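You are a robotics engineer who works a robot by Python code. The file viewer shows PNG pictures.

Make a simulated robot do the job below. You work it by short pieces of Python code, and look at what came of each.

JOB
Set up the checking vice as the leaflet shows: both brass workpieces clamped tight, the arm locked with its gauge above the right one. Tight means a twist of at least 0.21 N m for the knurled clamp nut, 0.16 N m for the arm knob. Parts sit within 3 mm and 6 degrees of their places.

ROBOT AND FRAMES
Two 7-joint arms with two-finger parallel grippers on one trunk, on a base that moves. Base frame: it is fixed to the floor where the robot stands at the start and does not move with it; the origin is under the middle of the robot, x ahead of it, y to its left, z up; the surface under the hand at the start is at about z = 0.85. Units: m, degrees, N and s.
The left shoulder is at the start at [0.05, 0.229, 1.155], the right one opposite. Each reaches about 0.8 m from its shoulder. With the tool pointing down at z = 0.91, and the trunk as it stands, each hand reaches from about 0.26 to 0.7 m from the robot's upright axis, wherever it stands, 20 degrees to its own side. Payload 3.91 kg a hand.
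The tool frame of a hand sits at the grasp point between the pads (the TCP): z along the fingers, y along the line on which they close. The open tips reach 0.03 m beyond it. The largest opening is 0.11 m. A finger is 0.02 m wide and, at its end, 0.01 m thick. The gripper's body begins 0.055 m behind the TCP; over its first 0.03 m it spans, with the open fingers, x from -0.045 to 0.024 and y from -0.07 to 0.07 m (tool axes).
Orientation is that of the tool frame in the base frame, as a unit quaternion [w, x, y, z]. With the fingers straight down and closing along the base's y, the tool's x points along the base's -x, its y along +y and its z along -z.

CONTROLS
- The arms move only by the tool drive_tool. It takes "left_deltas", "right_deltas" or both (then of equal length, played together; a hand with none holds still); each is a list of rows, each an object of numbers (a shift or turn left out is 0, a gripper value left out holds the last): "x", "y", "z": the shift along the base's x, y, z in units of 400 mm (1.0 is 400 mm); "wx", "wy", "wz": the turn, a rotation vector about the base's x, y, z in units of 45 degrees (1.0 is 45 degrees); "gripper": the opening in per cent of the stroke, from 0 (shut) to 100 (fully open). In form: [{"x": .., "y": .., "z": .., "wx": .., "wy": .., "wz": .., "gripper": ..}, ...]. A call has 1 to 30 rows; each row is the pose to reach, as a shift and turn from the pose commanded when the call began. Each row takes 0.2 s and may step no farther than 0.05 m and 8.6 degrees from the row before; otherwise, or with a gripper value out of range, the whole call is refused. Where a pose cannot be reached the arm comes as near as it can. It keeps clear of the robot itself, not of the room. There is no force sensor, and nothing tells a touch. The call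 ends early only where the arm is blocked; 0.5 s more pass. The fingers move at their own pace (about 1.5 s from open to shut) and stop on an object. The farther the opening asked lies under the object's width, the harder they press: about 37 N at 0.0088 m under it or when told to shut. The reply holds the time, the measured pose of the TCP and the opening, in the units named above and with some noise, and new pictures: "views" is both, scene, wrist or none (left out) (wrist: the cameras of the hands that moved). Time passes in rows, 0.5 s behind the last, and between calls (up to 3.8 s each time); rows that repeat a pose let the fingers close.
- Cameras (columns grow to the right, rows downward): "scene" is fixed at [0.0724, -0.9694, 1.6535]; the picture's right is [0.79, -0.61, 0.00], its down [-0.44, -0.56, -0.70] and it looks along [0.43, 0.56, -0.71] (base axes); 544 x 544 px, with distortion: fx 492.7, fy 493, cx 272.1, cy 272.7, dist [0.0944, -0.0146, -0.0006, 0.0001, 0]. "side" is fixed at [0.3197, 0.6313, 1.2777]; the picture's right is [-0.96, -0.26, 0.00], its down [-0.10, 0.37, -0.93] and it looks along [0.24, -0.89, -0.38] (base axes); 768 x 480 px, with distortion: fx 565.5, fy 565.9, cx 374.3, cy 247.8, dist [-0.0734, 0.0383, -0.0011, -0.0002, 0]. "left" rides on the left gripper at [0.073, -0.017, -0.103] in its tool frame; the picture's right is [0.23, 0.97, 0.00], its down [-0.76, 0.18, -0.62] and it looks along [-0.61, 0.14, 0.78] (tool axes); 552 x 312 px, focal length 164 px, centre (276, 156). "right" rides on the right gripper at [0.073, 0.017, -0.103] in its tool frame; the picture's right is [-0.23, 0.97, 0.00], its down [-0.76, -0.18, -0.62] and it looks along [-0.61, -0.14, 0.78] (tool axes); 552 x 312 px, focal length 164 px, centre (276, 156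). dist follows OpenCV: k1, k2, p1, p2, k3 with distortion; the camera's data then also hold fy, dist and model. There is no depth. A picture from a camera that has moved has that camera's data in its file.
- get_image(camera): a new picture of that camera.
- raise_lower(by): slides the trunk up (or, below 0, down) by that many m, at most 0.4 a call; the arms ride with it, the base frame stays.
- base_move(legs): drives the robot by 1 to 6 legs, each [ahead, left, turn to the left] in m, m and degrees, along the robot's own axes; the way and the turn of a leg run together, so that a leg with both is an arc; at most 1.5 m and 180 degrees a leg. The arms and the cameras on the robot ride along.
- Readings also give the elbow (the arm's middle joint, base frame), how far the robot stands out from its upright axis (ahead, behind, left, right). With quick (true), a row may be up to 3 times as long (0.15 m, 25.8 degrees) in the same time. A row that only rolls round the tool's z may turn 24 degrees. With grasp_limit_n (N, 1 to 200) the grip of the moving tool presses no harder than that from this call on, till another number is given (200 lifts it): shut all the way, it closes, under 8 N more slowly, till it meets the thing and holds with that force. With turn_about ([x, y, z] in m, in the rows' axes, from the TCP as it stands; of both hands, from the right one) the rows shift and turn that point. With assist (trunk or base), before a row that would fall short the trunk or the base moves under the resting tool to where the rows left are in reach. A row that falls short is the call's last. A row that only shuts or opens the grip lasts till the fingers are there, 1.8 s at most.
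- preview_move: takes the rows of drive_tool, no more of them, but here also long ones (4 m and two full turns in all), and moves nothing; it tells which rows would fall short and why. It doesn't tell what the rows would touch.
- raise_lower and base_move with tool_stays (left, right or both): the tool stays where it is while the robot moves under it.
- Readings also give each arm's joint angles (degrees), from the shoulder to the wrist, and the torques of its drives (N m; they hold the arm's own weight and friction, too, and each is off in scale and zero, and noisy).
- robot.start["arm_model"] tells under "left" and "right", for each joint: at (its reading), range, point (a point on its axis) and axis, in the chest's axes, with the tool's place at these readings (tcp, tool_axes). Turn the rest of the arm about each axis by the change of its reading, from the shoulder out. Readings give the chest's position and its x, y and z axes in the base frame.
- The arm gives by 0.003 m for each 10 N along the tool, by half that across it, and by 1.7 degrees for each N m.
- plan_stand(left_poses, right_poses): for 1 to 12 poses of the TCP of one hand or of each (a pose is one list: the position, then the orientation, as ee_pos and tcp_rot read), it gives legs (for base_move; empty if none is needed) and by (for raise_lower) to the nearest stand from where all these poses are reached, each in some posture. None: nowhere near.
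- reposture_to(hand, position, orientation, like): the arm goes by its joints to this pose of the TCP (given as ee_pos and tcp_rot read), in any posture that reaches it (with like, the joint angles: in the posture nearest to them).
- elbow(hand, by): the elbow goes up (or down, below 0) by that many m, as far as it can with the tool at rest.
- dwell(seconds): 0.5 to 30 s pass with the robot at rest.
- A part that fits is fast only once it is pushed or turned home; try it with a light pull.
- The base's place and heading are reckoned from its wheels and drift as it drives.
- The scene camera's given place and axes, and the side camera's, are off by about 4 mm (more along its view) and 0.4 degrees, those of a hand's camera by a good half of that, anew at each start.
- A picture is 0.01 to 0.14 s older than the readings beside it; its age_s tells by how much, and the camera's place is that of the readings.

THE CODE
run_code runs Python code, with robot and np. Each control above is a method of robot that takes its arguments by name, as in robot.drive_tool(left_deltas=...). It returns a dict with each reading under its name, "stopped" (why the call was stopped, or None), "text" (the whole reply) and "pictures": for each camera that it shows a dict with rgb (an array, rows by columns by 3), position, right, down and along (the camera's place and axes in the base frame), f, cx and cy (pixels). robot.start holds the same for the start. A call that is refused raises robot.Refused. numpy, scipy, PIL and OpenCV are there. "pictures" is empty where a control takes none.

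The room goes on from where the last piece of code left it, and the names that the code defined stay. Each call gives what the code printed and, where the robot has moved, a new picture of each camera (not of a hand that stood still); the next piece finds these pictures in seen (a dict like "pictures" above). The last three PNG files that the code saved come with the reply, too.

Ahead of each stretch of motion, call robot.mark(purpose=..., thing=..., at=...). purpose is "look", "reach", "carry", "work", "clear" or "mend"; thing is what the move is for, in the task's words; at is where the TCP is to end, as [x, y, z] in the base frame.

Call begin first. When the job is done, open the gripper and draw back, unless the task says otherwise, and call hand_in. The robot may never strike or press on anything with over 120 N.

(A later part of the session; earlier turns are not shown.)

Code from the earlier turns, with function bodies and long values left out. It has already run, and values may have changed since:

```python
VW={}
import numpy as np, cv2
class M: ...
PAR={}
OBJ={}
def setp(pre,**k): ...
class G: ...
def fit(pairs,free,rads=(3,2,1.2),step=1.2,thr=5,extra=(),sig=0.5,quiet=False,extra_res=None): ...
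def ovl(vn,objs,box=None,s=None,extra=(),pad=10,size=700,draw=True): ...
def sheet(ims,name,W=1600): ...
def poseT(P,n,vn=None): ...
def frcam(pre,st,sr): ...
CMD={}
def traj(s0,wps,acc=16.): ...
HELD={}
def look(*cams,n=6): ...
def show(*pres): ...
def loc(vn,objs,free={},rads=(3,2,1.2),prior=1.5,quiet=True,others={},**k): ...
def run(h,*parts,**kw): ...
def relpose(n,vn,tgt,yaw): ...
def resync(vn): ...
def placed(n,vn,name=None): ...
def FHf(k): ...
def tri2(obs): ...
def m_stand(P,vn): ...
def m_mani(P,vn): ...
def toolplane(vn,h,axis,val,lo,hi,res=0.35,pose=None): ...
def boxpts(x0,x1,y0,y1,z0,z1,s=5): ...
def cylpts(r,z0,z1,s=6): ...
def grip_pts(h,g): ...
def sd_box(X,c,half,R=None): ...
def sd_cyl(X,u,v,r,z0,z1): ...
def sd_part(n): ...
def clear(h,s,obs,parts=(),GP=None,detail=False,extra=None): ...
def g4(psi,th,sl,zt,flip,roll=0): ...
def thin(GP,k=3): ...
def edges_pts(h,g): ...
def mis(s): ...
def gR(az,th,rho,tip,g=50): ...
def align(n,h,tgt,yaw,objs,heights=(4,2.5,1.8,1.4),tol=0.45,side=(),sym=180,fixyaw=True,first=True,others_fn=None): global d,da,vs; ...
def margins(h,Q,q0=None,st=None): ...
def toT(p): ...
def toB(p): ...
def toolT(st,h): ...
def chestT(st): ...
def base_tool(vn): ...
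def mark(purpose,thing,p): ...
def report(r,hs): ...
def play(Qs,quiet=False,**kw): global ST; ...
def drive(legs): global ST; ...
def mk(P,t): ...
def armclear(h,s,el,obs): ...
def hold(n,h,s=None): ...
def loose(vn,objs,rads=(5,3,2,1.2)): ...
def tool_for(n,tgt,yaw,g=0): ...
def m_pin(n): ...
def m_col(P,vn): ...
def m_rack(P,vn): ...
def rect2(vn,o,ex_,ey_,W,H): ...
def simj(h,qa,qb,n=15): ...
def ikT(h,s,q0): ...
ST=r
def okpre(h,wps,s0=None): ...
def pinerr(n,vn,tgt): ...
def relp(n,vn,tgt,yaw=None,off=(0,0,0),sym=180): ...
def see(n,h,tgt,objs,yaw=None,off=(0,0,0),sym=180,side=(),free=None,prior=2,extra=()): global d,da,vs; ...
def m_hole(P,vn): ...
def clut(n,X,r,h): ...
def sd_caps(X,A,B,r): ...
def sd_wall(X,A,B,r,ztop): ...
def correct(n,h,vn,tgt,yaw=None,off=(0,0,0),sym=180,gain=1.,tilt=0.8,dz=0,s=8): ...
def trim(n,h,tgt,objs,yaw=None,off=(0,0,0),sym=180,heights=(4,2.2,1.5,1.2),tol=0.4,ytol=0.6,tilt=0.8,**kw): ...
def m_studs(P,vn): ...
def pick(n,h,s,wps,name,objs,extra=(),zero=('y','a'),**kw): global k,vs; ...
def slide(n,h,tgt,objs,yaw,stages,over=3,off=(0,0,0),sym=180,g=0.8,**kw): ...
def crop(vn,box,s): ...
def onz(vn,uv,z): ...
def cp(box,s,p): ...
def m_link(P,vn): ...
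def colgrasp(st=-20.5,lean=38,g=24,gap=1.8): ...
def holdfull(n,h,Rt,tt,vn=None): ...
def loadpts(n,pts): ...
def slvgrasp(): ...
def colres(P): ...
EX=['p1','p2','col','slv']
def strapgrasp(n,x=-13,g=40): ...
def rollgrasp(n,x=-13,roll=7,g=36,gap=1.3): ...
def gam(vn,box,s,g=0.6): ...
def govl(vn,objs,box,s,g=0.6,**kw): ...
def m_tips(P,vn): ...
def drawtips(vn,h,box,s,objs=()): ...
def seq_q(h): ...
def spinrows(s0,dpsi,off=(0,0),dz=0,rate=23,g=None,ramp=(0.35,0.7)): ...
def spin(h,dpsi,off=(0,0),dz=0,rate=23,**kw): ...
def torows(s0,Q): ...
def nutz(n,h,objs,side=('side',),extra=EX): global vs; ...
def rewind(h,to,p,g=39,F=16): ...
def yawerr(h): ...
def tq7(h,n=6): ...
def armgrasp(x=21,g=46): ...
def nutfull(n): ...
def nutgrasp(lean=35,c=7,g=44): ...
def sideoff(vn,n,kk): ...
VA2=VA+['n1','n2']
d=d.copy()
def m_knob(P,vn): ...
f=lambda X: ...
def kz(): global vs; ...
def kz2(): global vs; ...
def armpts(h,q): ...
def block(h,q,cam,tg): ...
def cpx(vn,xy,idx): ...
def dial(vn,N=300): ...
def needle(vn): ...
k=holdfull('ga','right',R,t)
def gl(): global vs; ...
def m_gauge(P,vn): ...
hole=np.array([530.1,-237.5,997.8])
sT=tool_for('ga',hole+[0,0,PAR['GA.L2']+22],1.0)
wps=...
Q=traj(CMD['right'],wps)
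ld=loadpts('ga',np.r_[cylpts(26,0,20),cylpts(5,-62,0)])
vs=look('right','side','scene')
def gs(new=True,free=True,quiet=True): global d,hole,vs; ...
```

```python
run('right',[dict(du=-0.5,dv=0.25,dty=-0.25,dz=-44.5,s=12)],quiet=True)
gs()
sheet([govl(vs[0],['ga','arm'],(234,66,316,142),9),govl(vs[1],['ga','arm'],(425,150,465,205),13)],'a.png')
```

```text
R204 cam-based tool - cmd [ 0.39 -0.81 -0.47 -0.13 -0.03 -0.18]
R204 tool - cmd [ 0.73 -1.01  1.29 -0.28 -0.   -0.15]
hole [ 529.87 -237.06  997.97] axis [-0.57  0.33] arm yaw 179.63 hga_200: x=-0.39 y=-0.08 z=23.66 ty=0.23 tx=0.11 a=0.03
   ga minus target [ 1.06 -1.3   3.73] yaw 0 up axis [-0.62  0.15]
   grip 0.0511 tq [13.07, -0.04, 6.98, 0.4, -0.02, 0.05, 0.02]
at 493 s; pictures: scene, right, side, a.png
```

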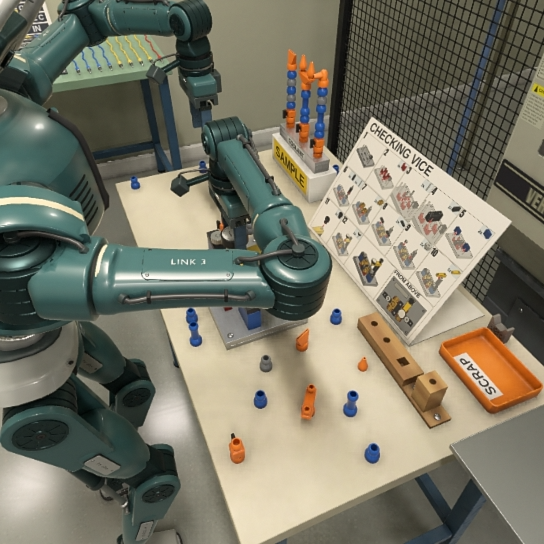

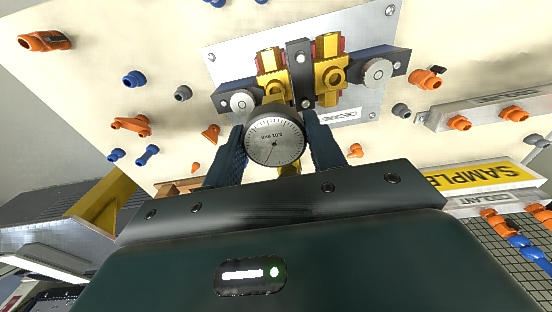

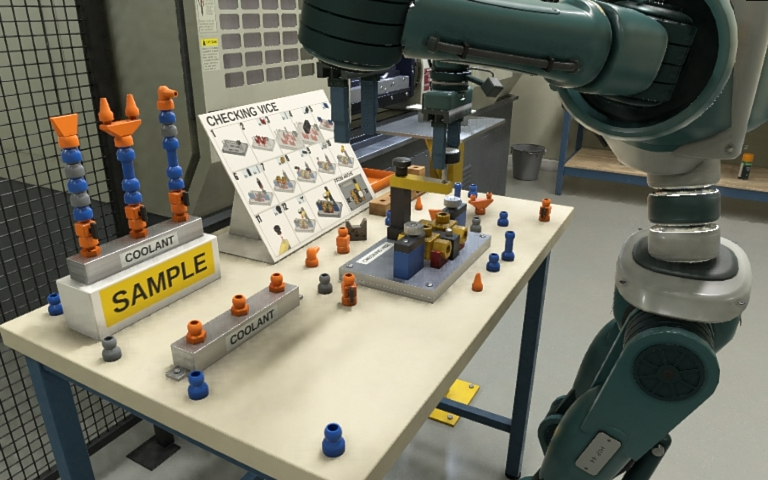

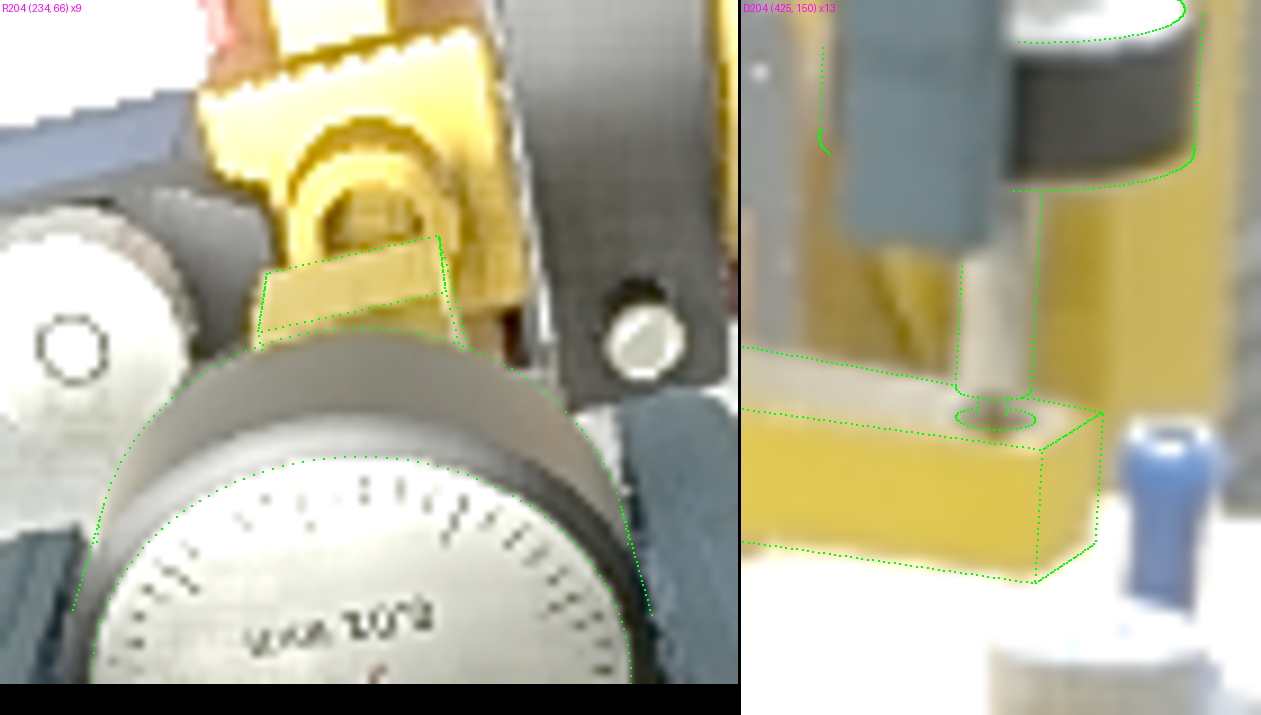

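```python
run('right',[dict(du=-0.9,dv=1.05,dz=-1.8,s=3)],quiet=True)
gs()
sheet([govl(vs[0],['ga','arm'],(234,66,316,142),9),govl(vs[1],['ga','arm'],(425,150,465,205),13)],'a.png')
```

```text
R205 cam-based tool - cmd [ 1.27  1.14 -0.14 -0.05  0.1  -0.17]
R205 tool - cmd [ 0.91  0.1  -0.05 -0.27 -0.03 -0.21]
hole [ 529.79 -237.15  997.91] axis [-0.61  0.33] arm yaw 179.64 hga_200: x=-0.29 y=-0.06 z=23.46 ty=0.29 tx=0.11 a=0.03
   ga minus target [0.3  0.9  0.85] yaw 0 up axis [-0.58  0.2 ]
   grip 0.0511 tq [12.49, -0.02, 6.74, 0.04, 0.01, 0.04, -0.08]
at 494 s; pictures: scene, side, a.png
```

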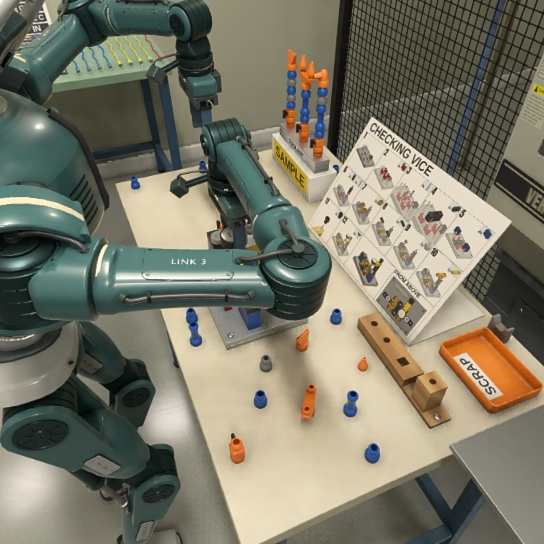

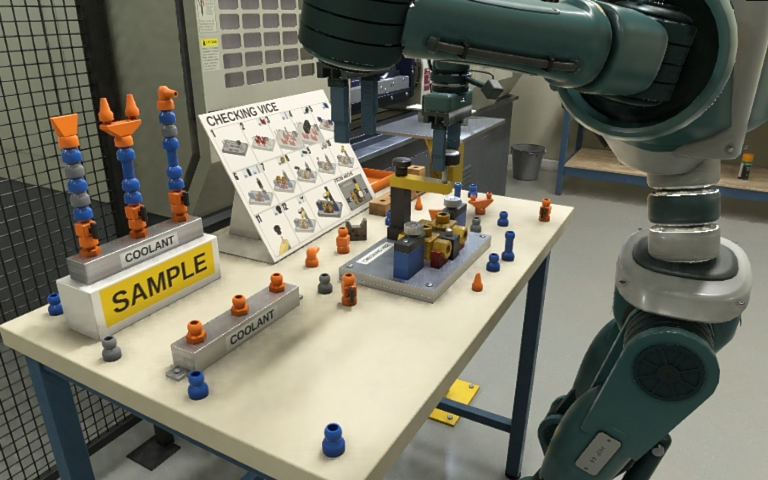

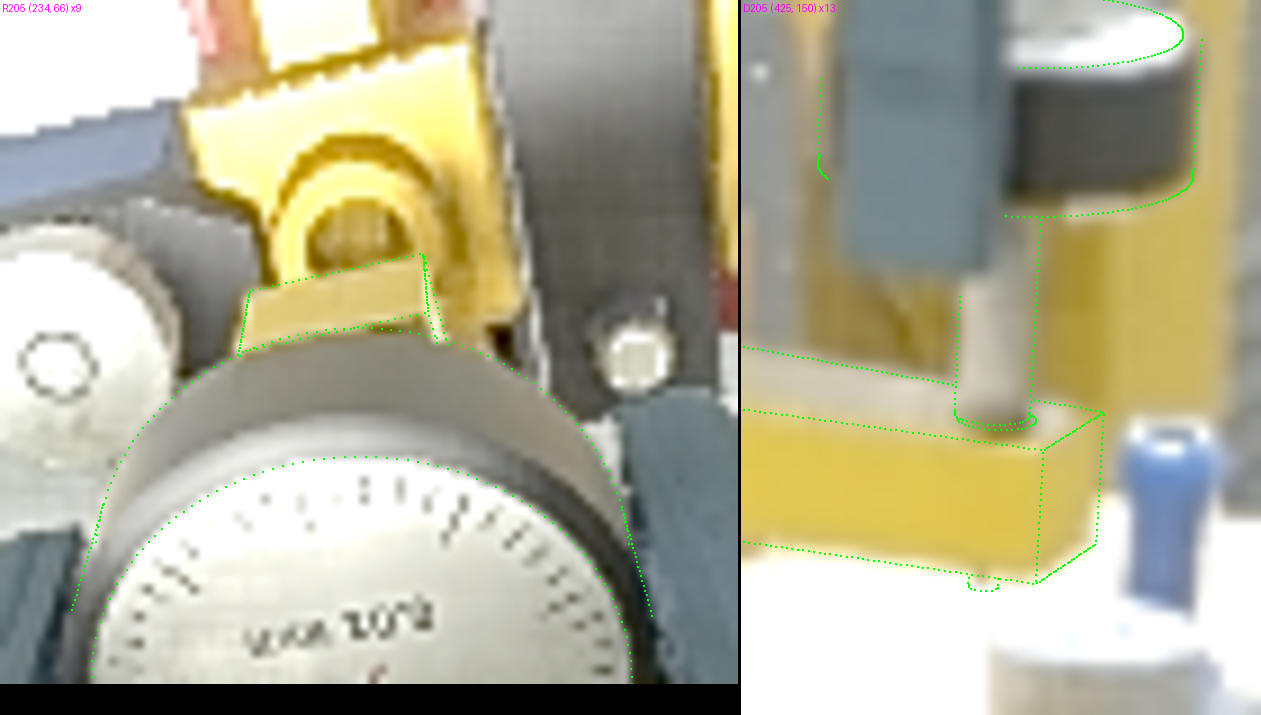

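```python
run('right',[dict(du=-0.2,dv=-0.8,s=2,vc=1)],dict(n=1),[dict(dz=-4,s=2)],quiet=True)
gs()
sheet([govl(vs[0],['ga','arm'],(234,66,316,142),9),govl(vs[1],['ga','arm'],(425,150,465,205),13)],'a.png')
```

```text
R206 cam-based tool - cmd [ 1.19  0.85 -0.76 -0.17  0.1  -0.09]
R206 tool - cmd [ 0.47 -0.38  0.39 -0.25 -0.07 -0.14]
hole [ 529.59 -237.03  997.82] axis [-0.67  0.33] arm yaw 179.54 hga_200: x=-0.29 y=-0.01 z=22.66 ty=-0.34 tx=0.11 a=0.03
   ga minus target [ 0.28 -0.38 -1.81] yaw 0 up axis [-1.25  0.13]
   grip 0.0511 tq [12.48, -0.19, 6.57, 0.15, 0.0, 0.06, -0.09]
at 495 s; pictures: scene, right, side, a.png
```

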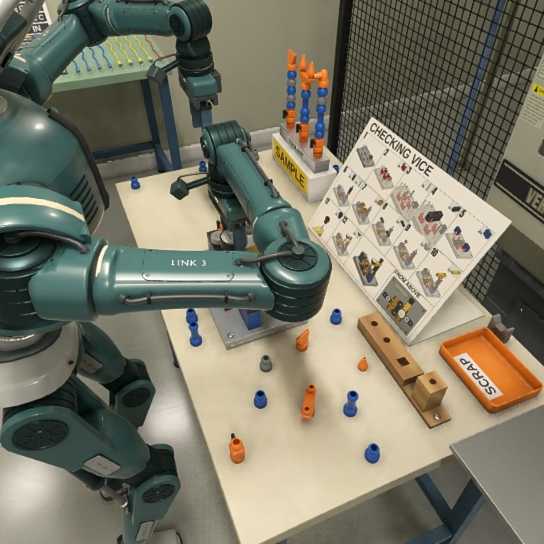

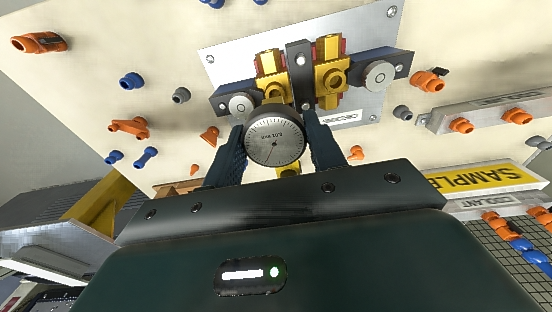

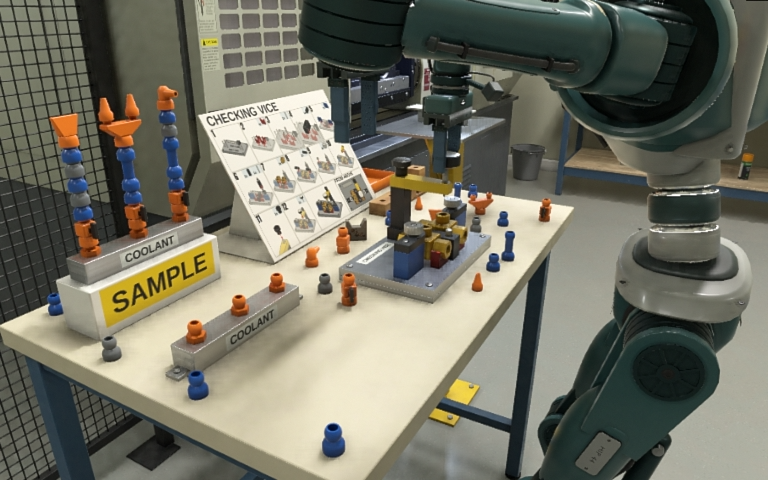

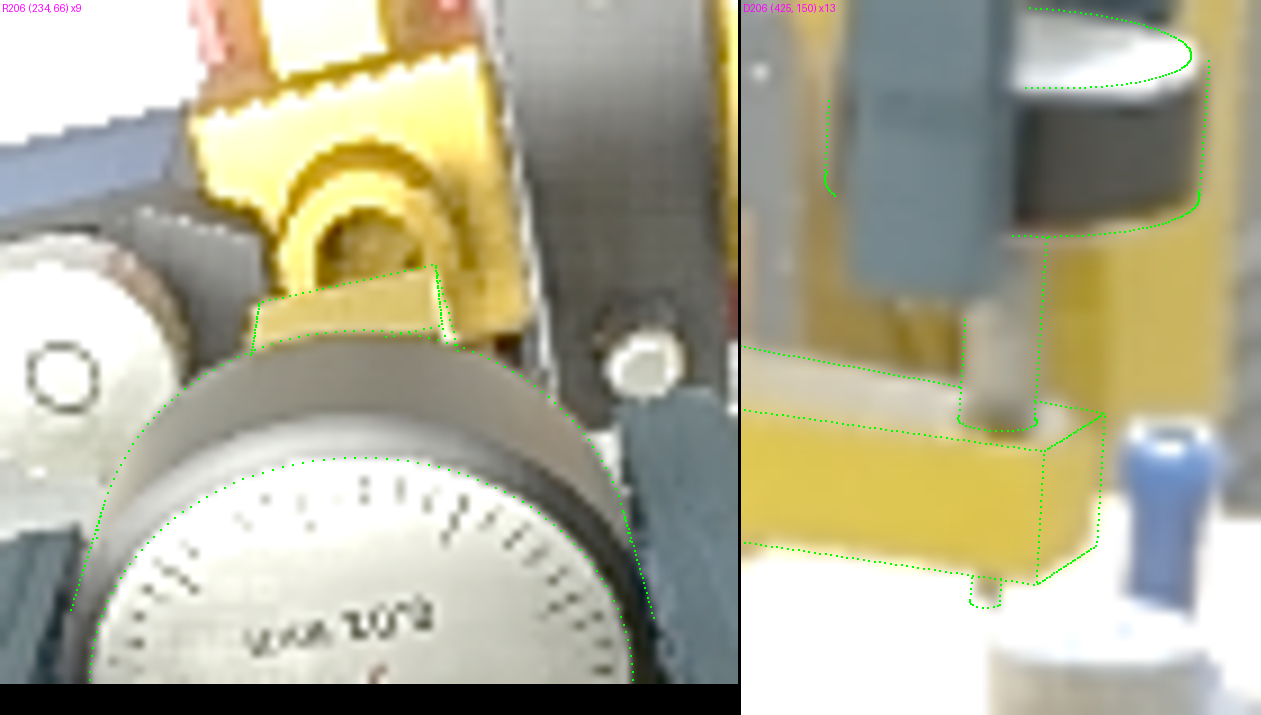

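```python
setp(k,x=-0.33,y=-0.08,z=23.6,ty=0.2)
run('right',[dict(dz=-10,dv=0.1,s=4)],quiet=True)
gs(free=False)
sheet([govl(vs[0],['ga','arm'],(234,66,316,192),6),govl(vs[1],['ga','arm'],(420,150,470,225),10)],'a.png')
```

```text
R207 cam-based tool - cmd [ 0.4   1.84 -0.67 -0.12  0.06 -0.18]
R207 tool - cmd [ 0.71  1.01 -0.05 -0.29 -0.06 -0.2 ]
hole [ 529.63 -235.55  997.86] axis [-0.64  0.34] arm yaw 178.62 hga_200: x=-0.33 y=-0.08 z=23.60 ty=0.20 tx=0.11 a=0.03
   ga minus target [  0.19  -0.5  -13.23] yaw 0 up axis [-0.7   0.19]
   grip 0.0511 tq [12.83, 0.77, 7.12, 0.43, 0.09, 0.05, -0.09]
at 496 s; pictures: scene, right, side, a.png
```

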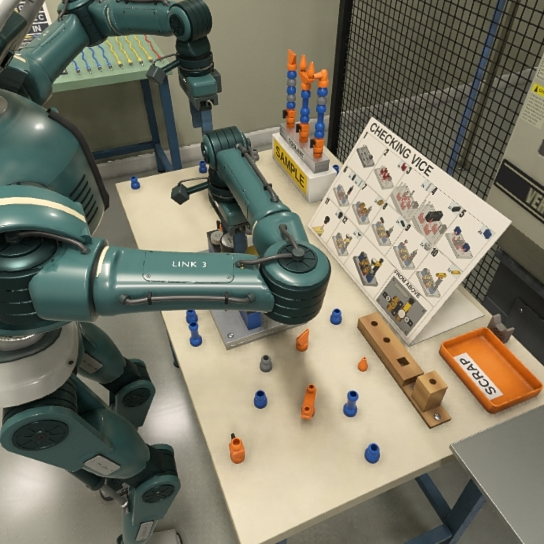

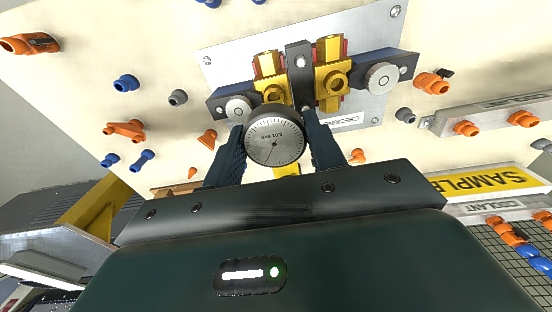

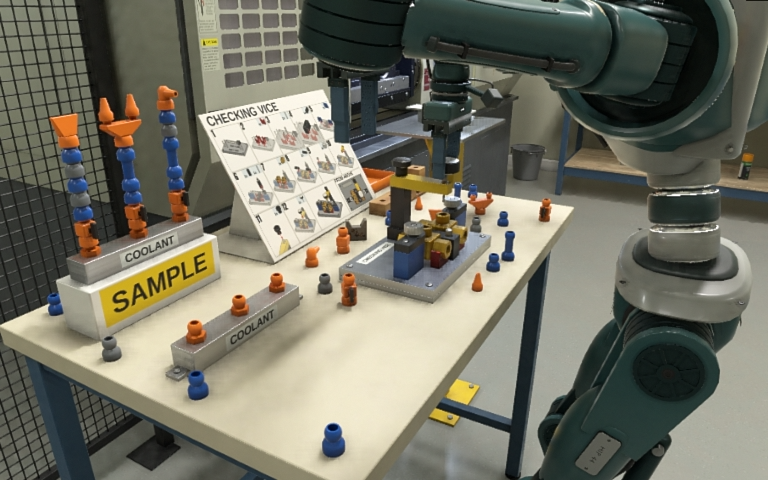

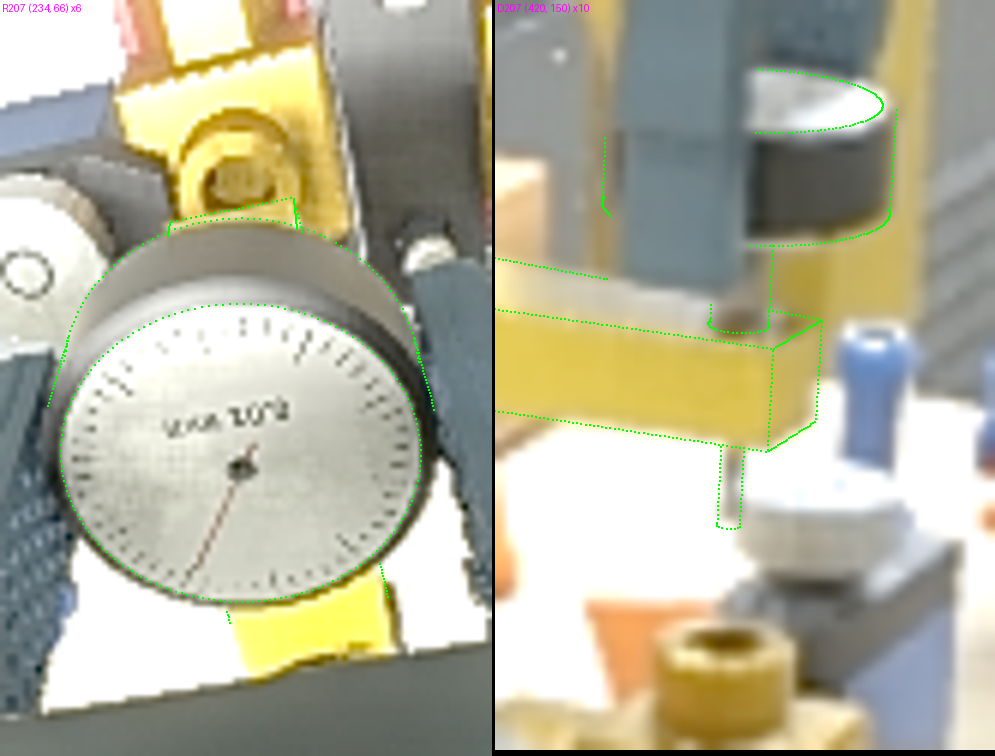

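```python
run('right',[dict(dz=-18.6,dv=-1.2,du=0.25,s=5)],quiet=True)
gs(free=False)
print(poseT(PAR,'ga',vs[0])[1])
sheet([govl(vs[0],['ga','arm'],(234,66,316,192),6),govl(vs[1],['ga','arm'],(420,155,470,230),10),govl(vs[1],['ga','arm'],(420,155,470,230),10,draw=False)],'a.png')
```

```text
R208 cam-based tool - cmd [ 1.41  1.45 -1.15 -0.12  0.01 -0.1 ]
R208 tool - cmd [ 1.36  0.43 -0.06 -0.31 -0.07 -0.2 ]
hole [ 529.74 -237.01  997.71] axis [-0.74  0.33] arm yaw 179.53 hga_200: x=-0.33 y=-0.08 z=23.60 ty=0.20 tx=0.11 a=0.03
   ga minus target [  0.98  -0.81 -31.69] yaw 0 up axis [-0.71  0.19]
   grip 0.0511 tq [12.69, 0.19, 6.77, 0.51, -0.01, 0.01, -0.04]
[ 530.2934 -237.7113 1000.8857]
at 497 s; pictures: scene, right, side, a.png
```

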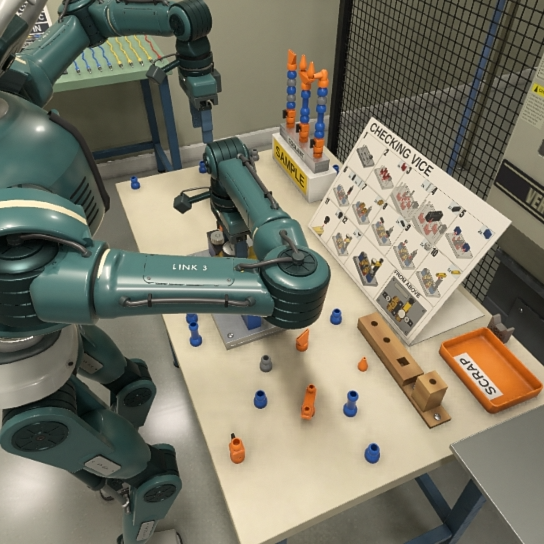

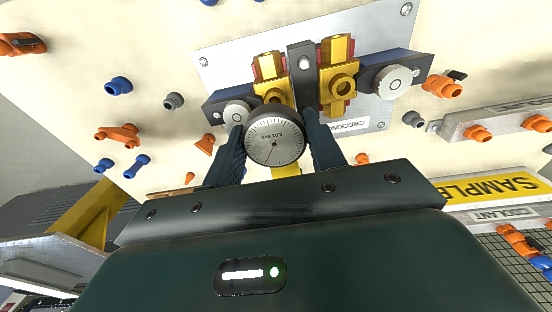

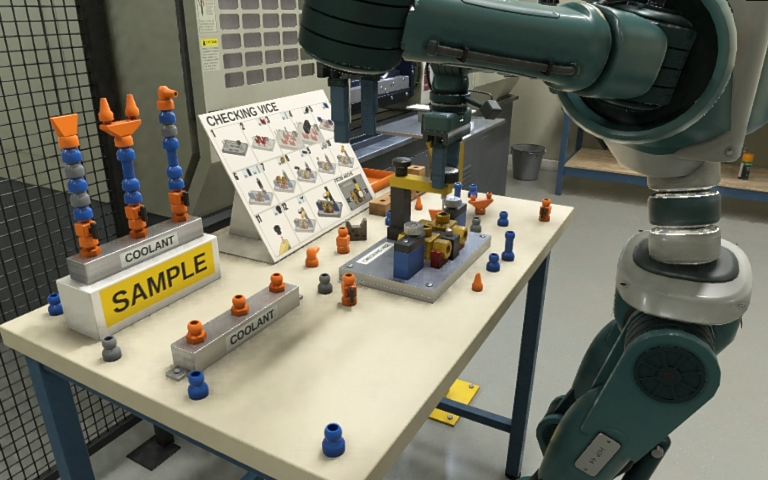

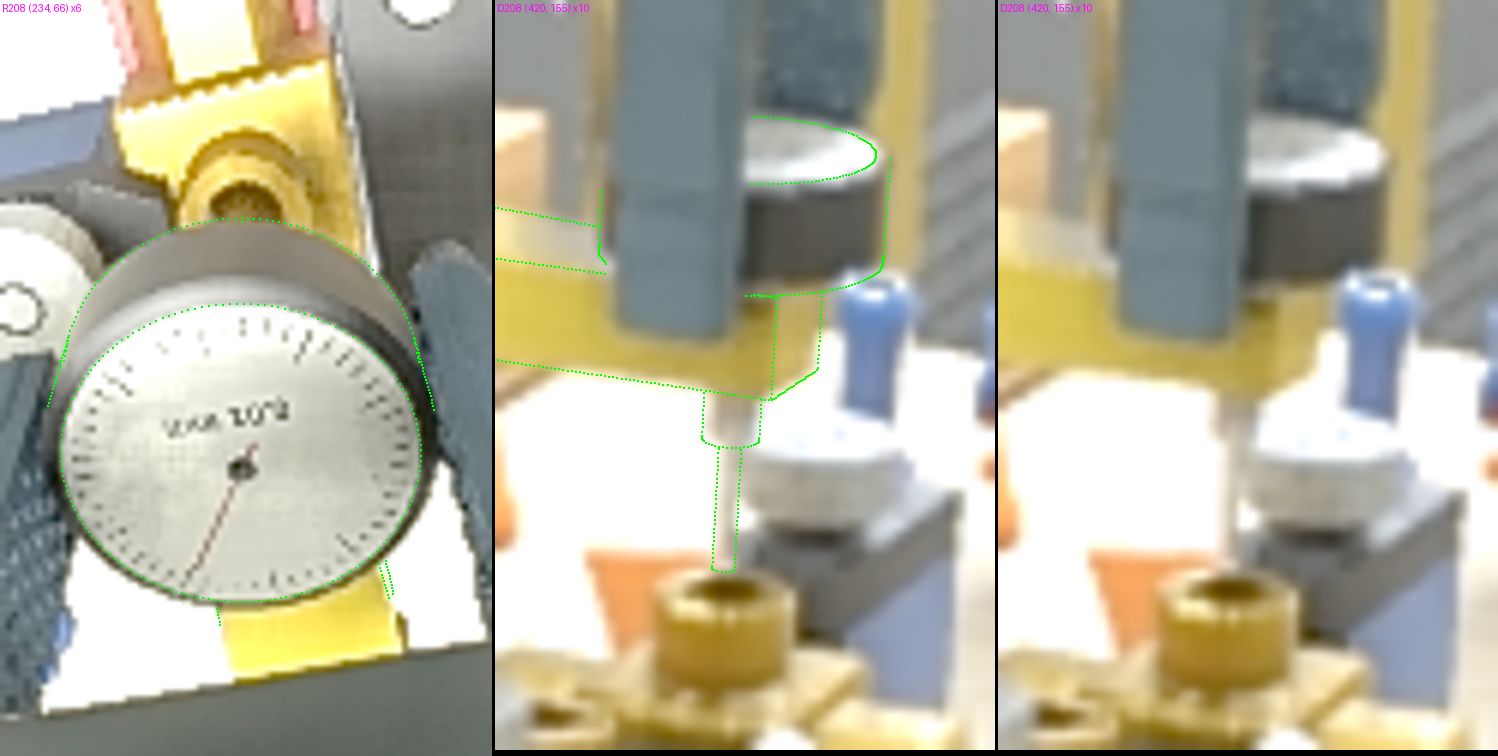

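```python
run('right',[dict(dz=-4.8,dv=0.15,du=-0.2,s=2.5)],quiet=False)
gs(free=False)
print(poseT(PAR,'ga',vs[0])[1])
sheet([govl(vs[1],['ga','arm'],(380,150,470,230),8),govl(vs[1],['ga','arm'],(380,150,470,230),8,draw=False)],'a.png')
```

```text
right cmd [ 528.  -237.9 1019.7    1.    -0.8    0.1    0. ] err [ 0.2  1.3  1.  -0.  -0.2 -0.1] grip 51.1 q [82.3, 24.0, -88.0, 114.0, 82.1, -91.8, 89.2] tq [12.04, 0.59, 5.98, 0.35, -0.1, 0.06, -0.03] elbow [ 507. -537. 1203.]
t 497.8 chest [ 165. -203. 1241.] stopped None {"right joints allow a turn about the tool's z of": [90.0, -260.0]}
R209 cam-based tool - cmd [ 0.2   1.59  0.78 -0.12 -0.05 -0.08]
R209 tool - cmd [ 0.34  0.58  1.58 -0.28 -0.12 -0.12]
hole [ 529.47 -236.88  996.63] axis [-1.45  0.34] arm yaw 179.39 hga_200: x=-0.33 y=-0.08 z=23.60 ty=0.20 tx=0.11 a=0.03
   ga minus target [  0.1   -0.56 -33.77] yaw 0 up axis [-0.77  0.11]
   grip 0.0511 tq [12.04, 0.59, 5.98, 0.35, -0.1, 0.06, -0.03]
[ 529.1011 -237.376   997.721 ]
at 498 s; pictures: scene, right, side, a.png
```

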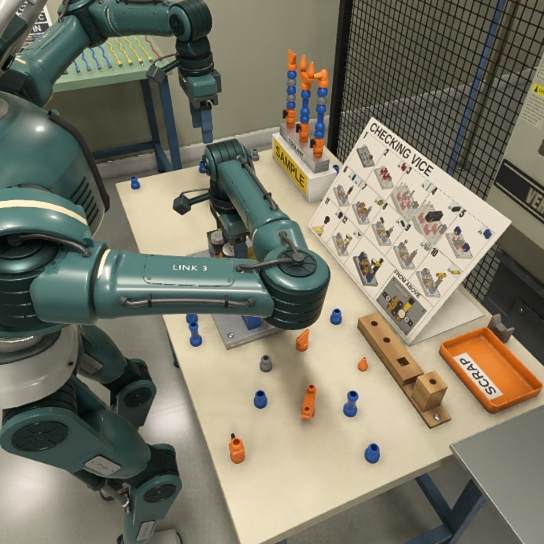

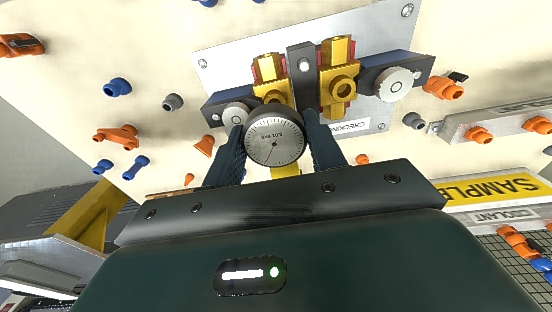

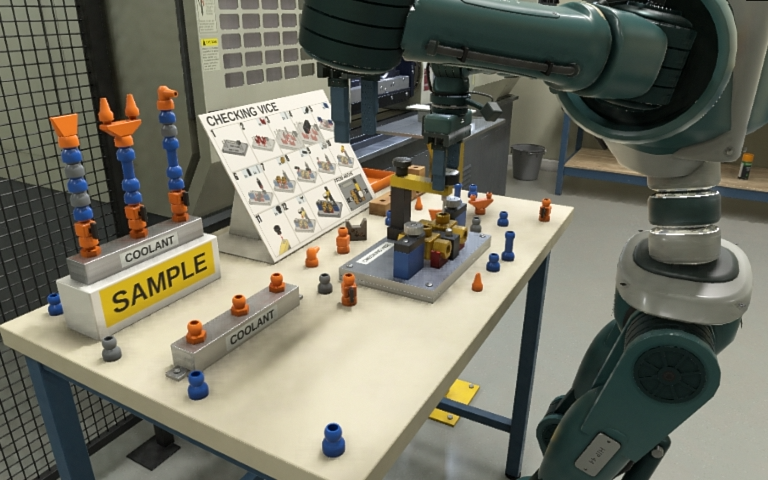

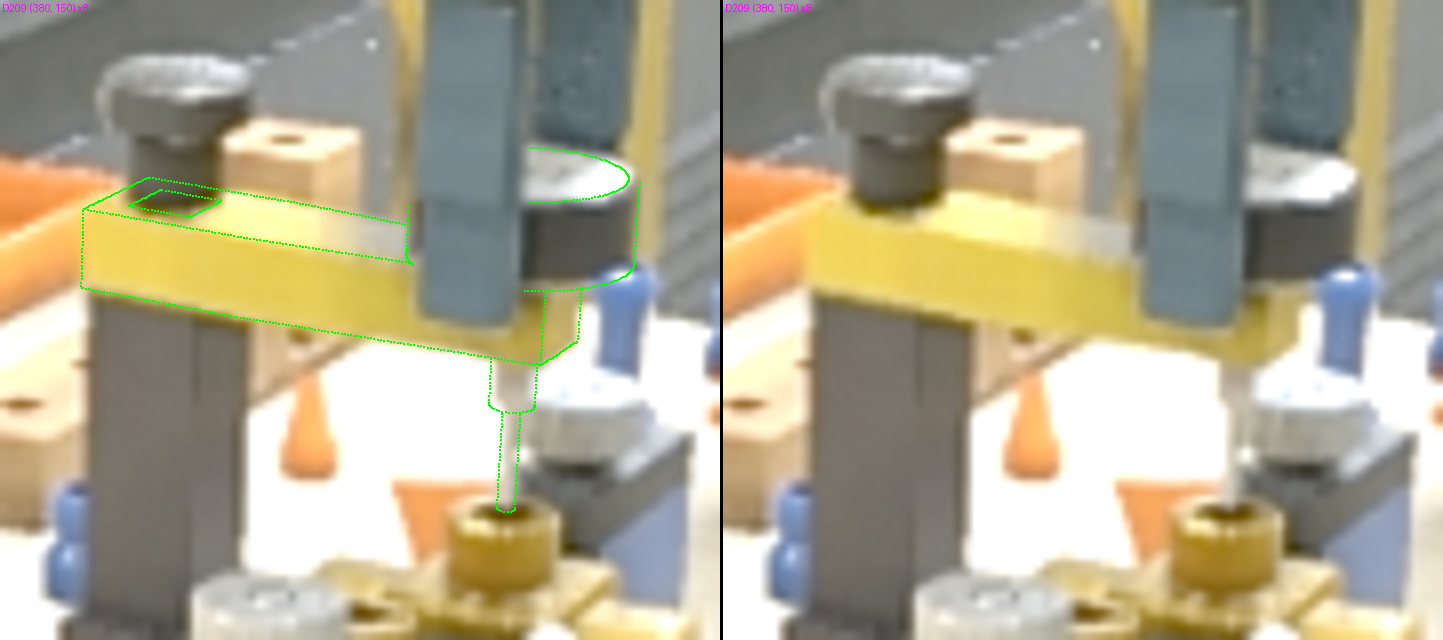

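```python
placed('ga',vs[0])
mark('clear','dial gauge',[528,-238,1095])
run('right',dict(dz=1.3,g=68,n=2),[dict(z=1095,s=25)])
vs=look('right','side','scene','left')
PAR['armp.ty']=0.9; PAR['gap.ty']=-0.8; PAR['gap.a']=0
for it in range(2):
    loc(vs[0],VA2+['arm','ga','knob'],{'armp.a':1.5,'armp.u':0.5,'armp.ty':1,'armp.v':0.3,'armp.z':0.4,'gap.u':1.5,'gap.v':1.5,'gap.z':1.5,'gap.ty':1,'gap.tx':0.5,'knobp.u':0.5,'knobp.z':0.5},prior=2,extra=EX,others={vs[1]:['ga','arm','knob']},quiet=it==0)
R,t=poseT(PAR,'arm',vs[0]); hole=t+R@np.array([PAR['AR.d'],0,PAR['AR.H']]); print('hole',hole.round(2),'gauge',poseT(PAR,'ga',vs[0])[1].round(2))
sheet([govl(vs[1],['ga','arm','knob'],(380,150,470,230),8),govl(vs[1],['ga','arm'],(380,150,470,230),8,draw=False)],'a.png')
sheet([ovl(vs[0],VA2+['ga','arm','knob'],box=(150,0,440,180),s=5,extra=EX)],'b.png')
```

```text
gap: u=529.10 v=-237.38 z=147.76 a=0.72
right cmd [ 528.  -237.9 1095.     1.    -0.8    0.1   68. ] err [-1.   0.8 -0.7 -0.1 -0.3 -0.1] grip 68.0 q [89.0, 23.4, -80.7, 113.8, 91.7, -98.5, 89.9] tq [12.73, 0.74, 6.45, -0.12, 0.09, -0.05, -0.08] elbow [ 511. -531. 1238.]
t 499.5 chest [ 165. -203. 1241.] stopped None {"right joints allow a turn about the tool's z of": [80.0, -260.0]}
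R210 cam-based tool - cmd [-0.69  1.23 -0.7  -0.15 -0.1  -0.04]
L210 cam-based tool - cmd [-1.22  1.18  0.84 -0.04  0.38  0.18]
R210 tool - cmd [ 0.02  1.   -0.13 -0.24 -0.18 -0.13]
R210/plate n630 e0.25 R210/V2 n45 e0.51 R210/V3 n83 e0.35 R210/V4 n86 e0.32 R210/fen n305 e0.39 R210/b1 n93 e0.15 R210/b2 n113 e0.23 R210/w1 n549 e0.42 R210/w2 n280 e0.64 R210/s1 n204 e0.33 R210/s2 n178 e0.35 R210/n1 n146 e0.51 R210/n2 n117 e0.24 R210/arm n121 e0.36 R210/ga n198 e0.15 R210/knob n128 e0.32 D210/ga n285 e0.40 D210/arm n259 e0.19 D210/knob n195 e0.51
R210: tx=0.74(0.16) ty=-0.27(0.16) tz=0.55(0.13) rx=-0.07(0.05) ry=-0.07(0.05) rz=-0.10(0.02) 
armp: a=179.48(0.36) u=617.07(0.29) ty=2.99(0.26) v=-237.82(0.20) z=130.27(0.19) 
gap: u=528.71(0.12) v=-237.29(0.14) z=146.79(0.16) ty=-3.14(0.24) tx=0.00(0.30) 
knobp: u=617.01(0.21) z=150.08(0.20) 
R210 tool - cmd [ 0.05  0.96 -0.16 -0.25 -0.17 -0.12]
hole [ 528.83 -236.91  994.8 ] gauge [ 528.71 -237.29  996.75]
at 500 s; pictures: scene, right, side, a.png, b.png
```

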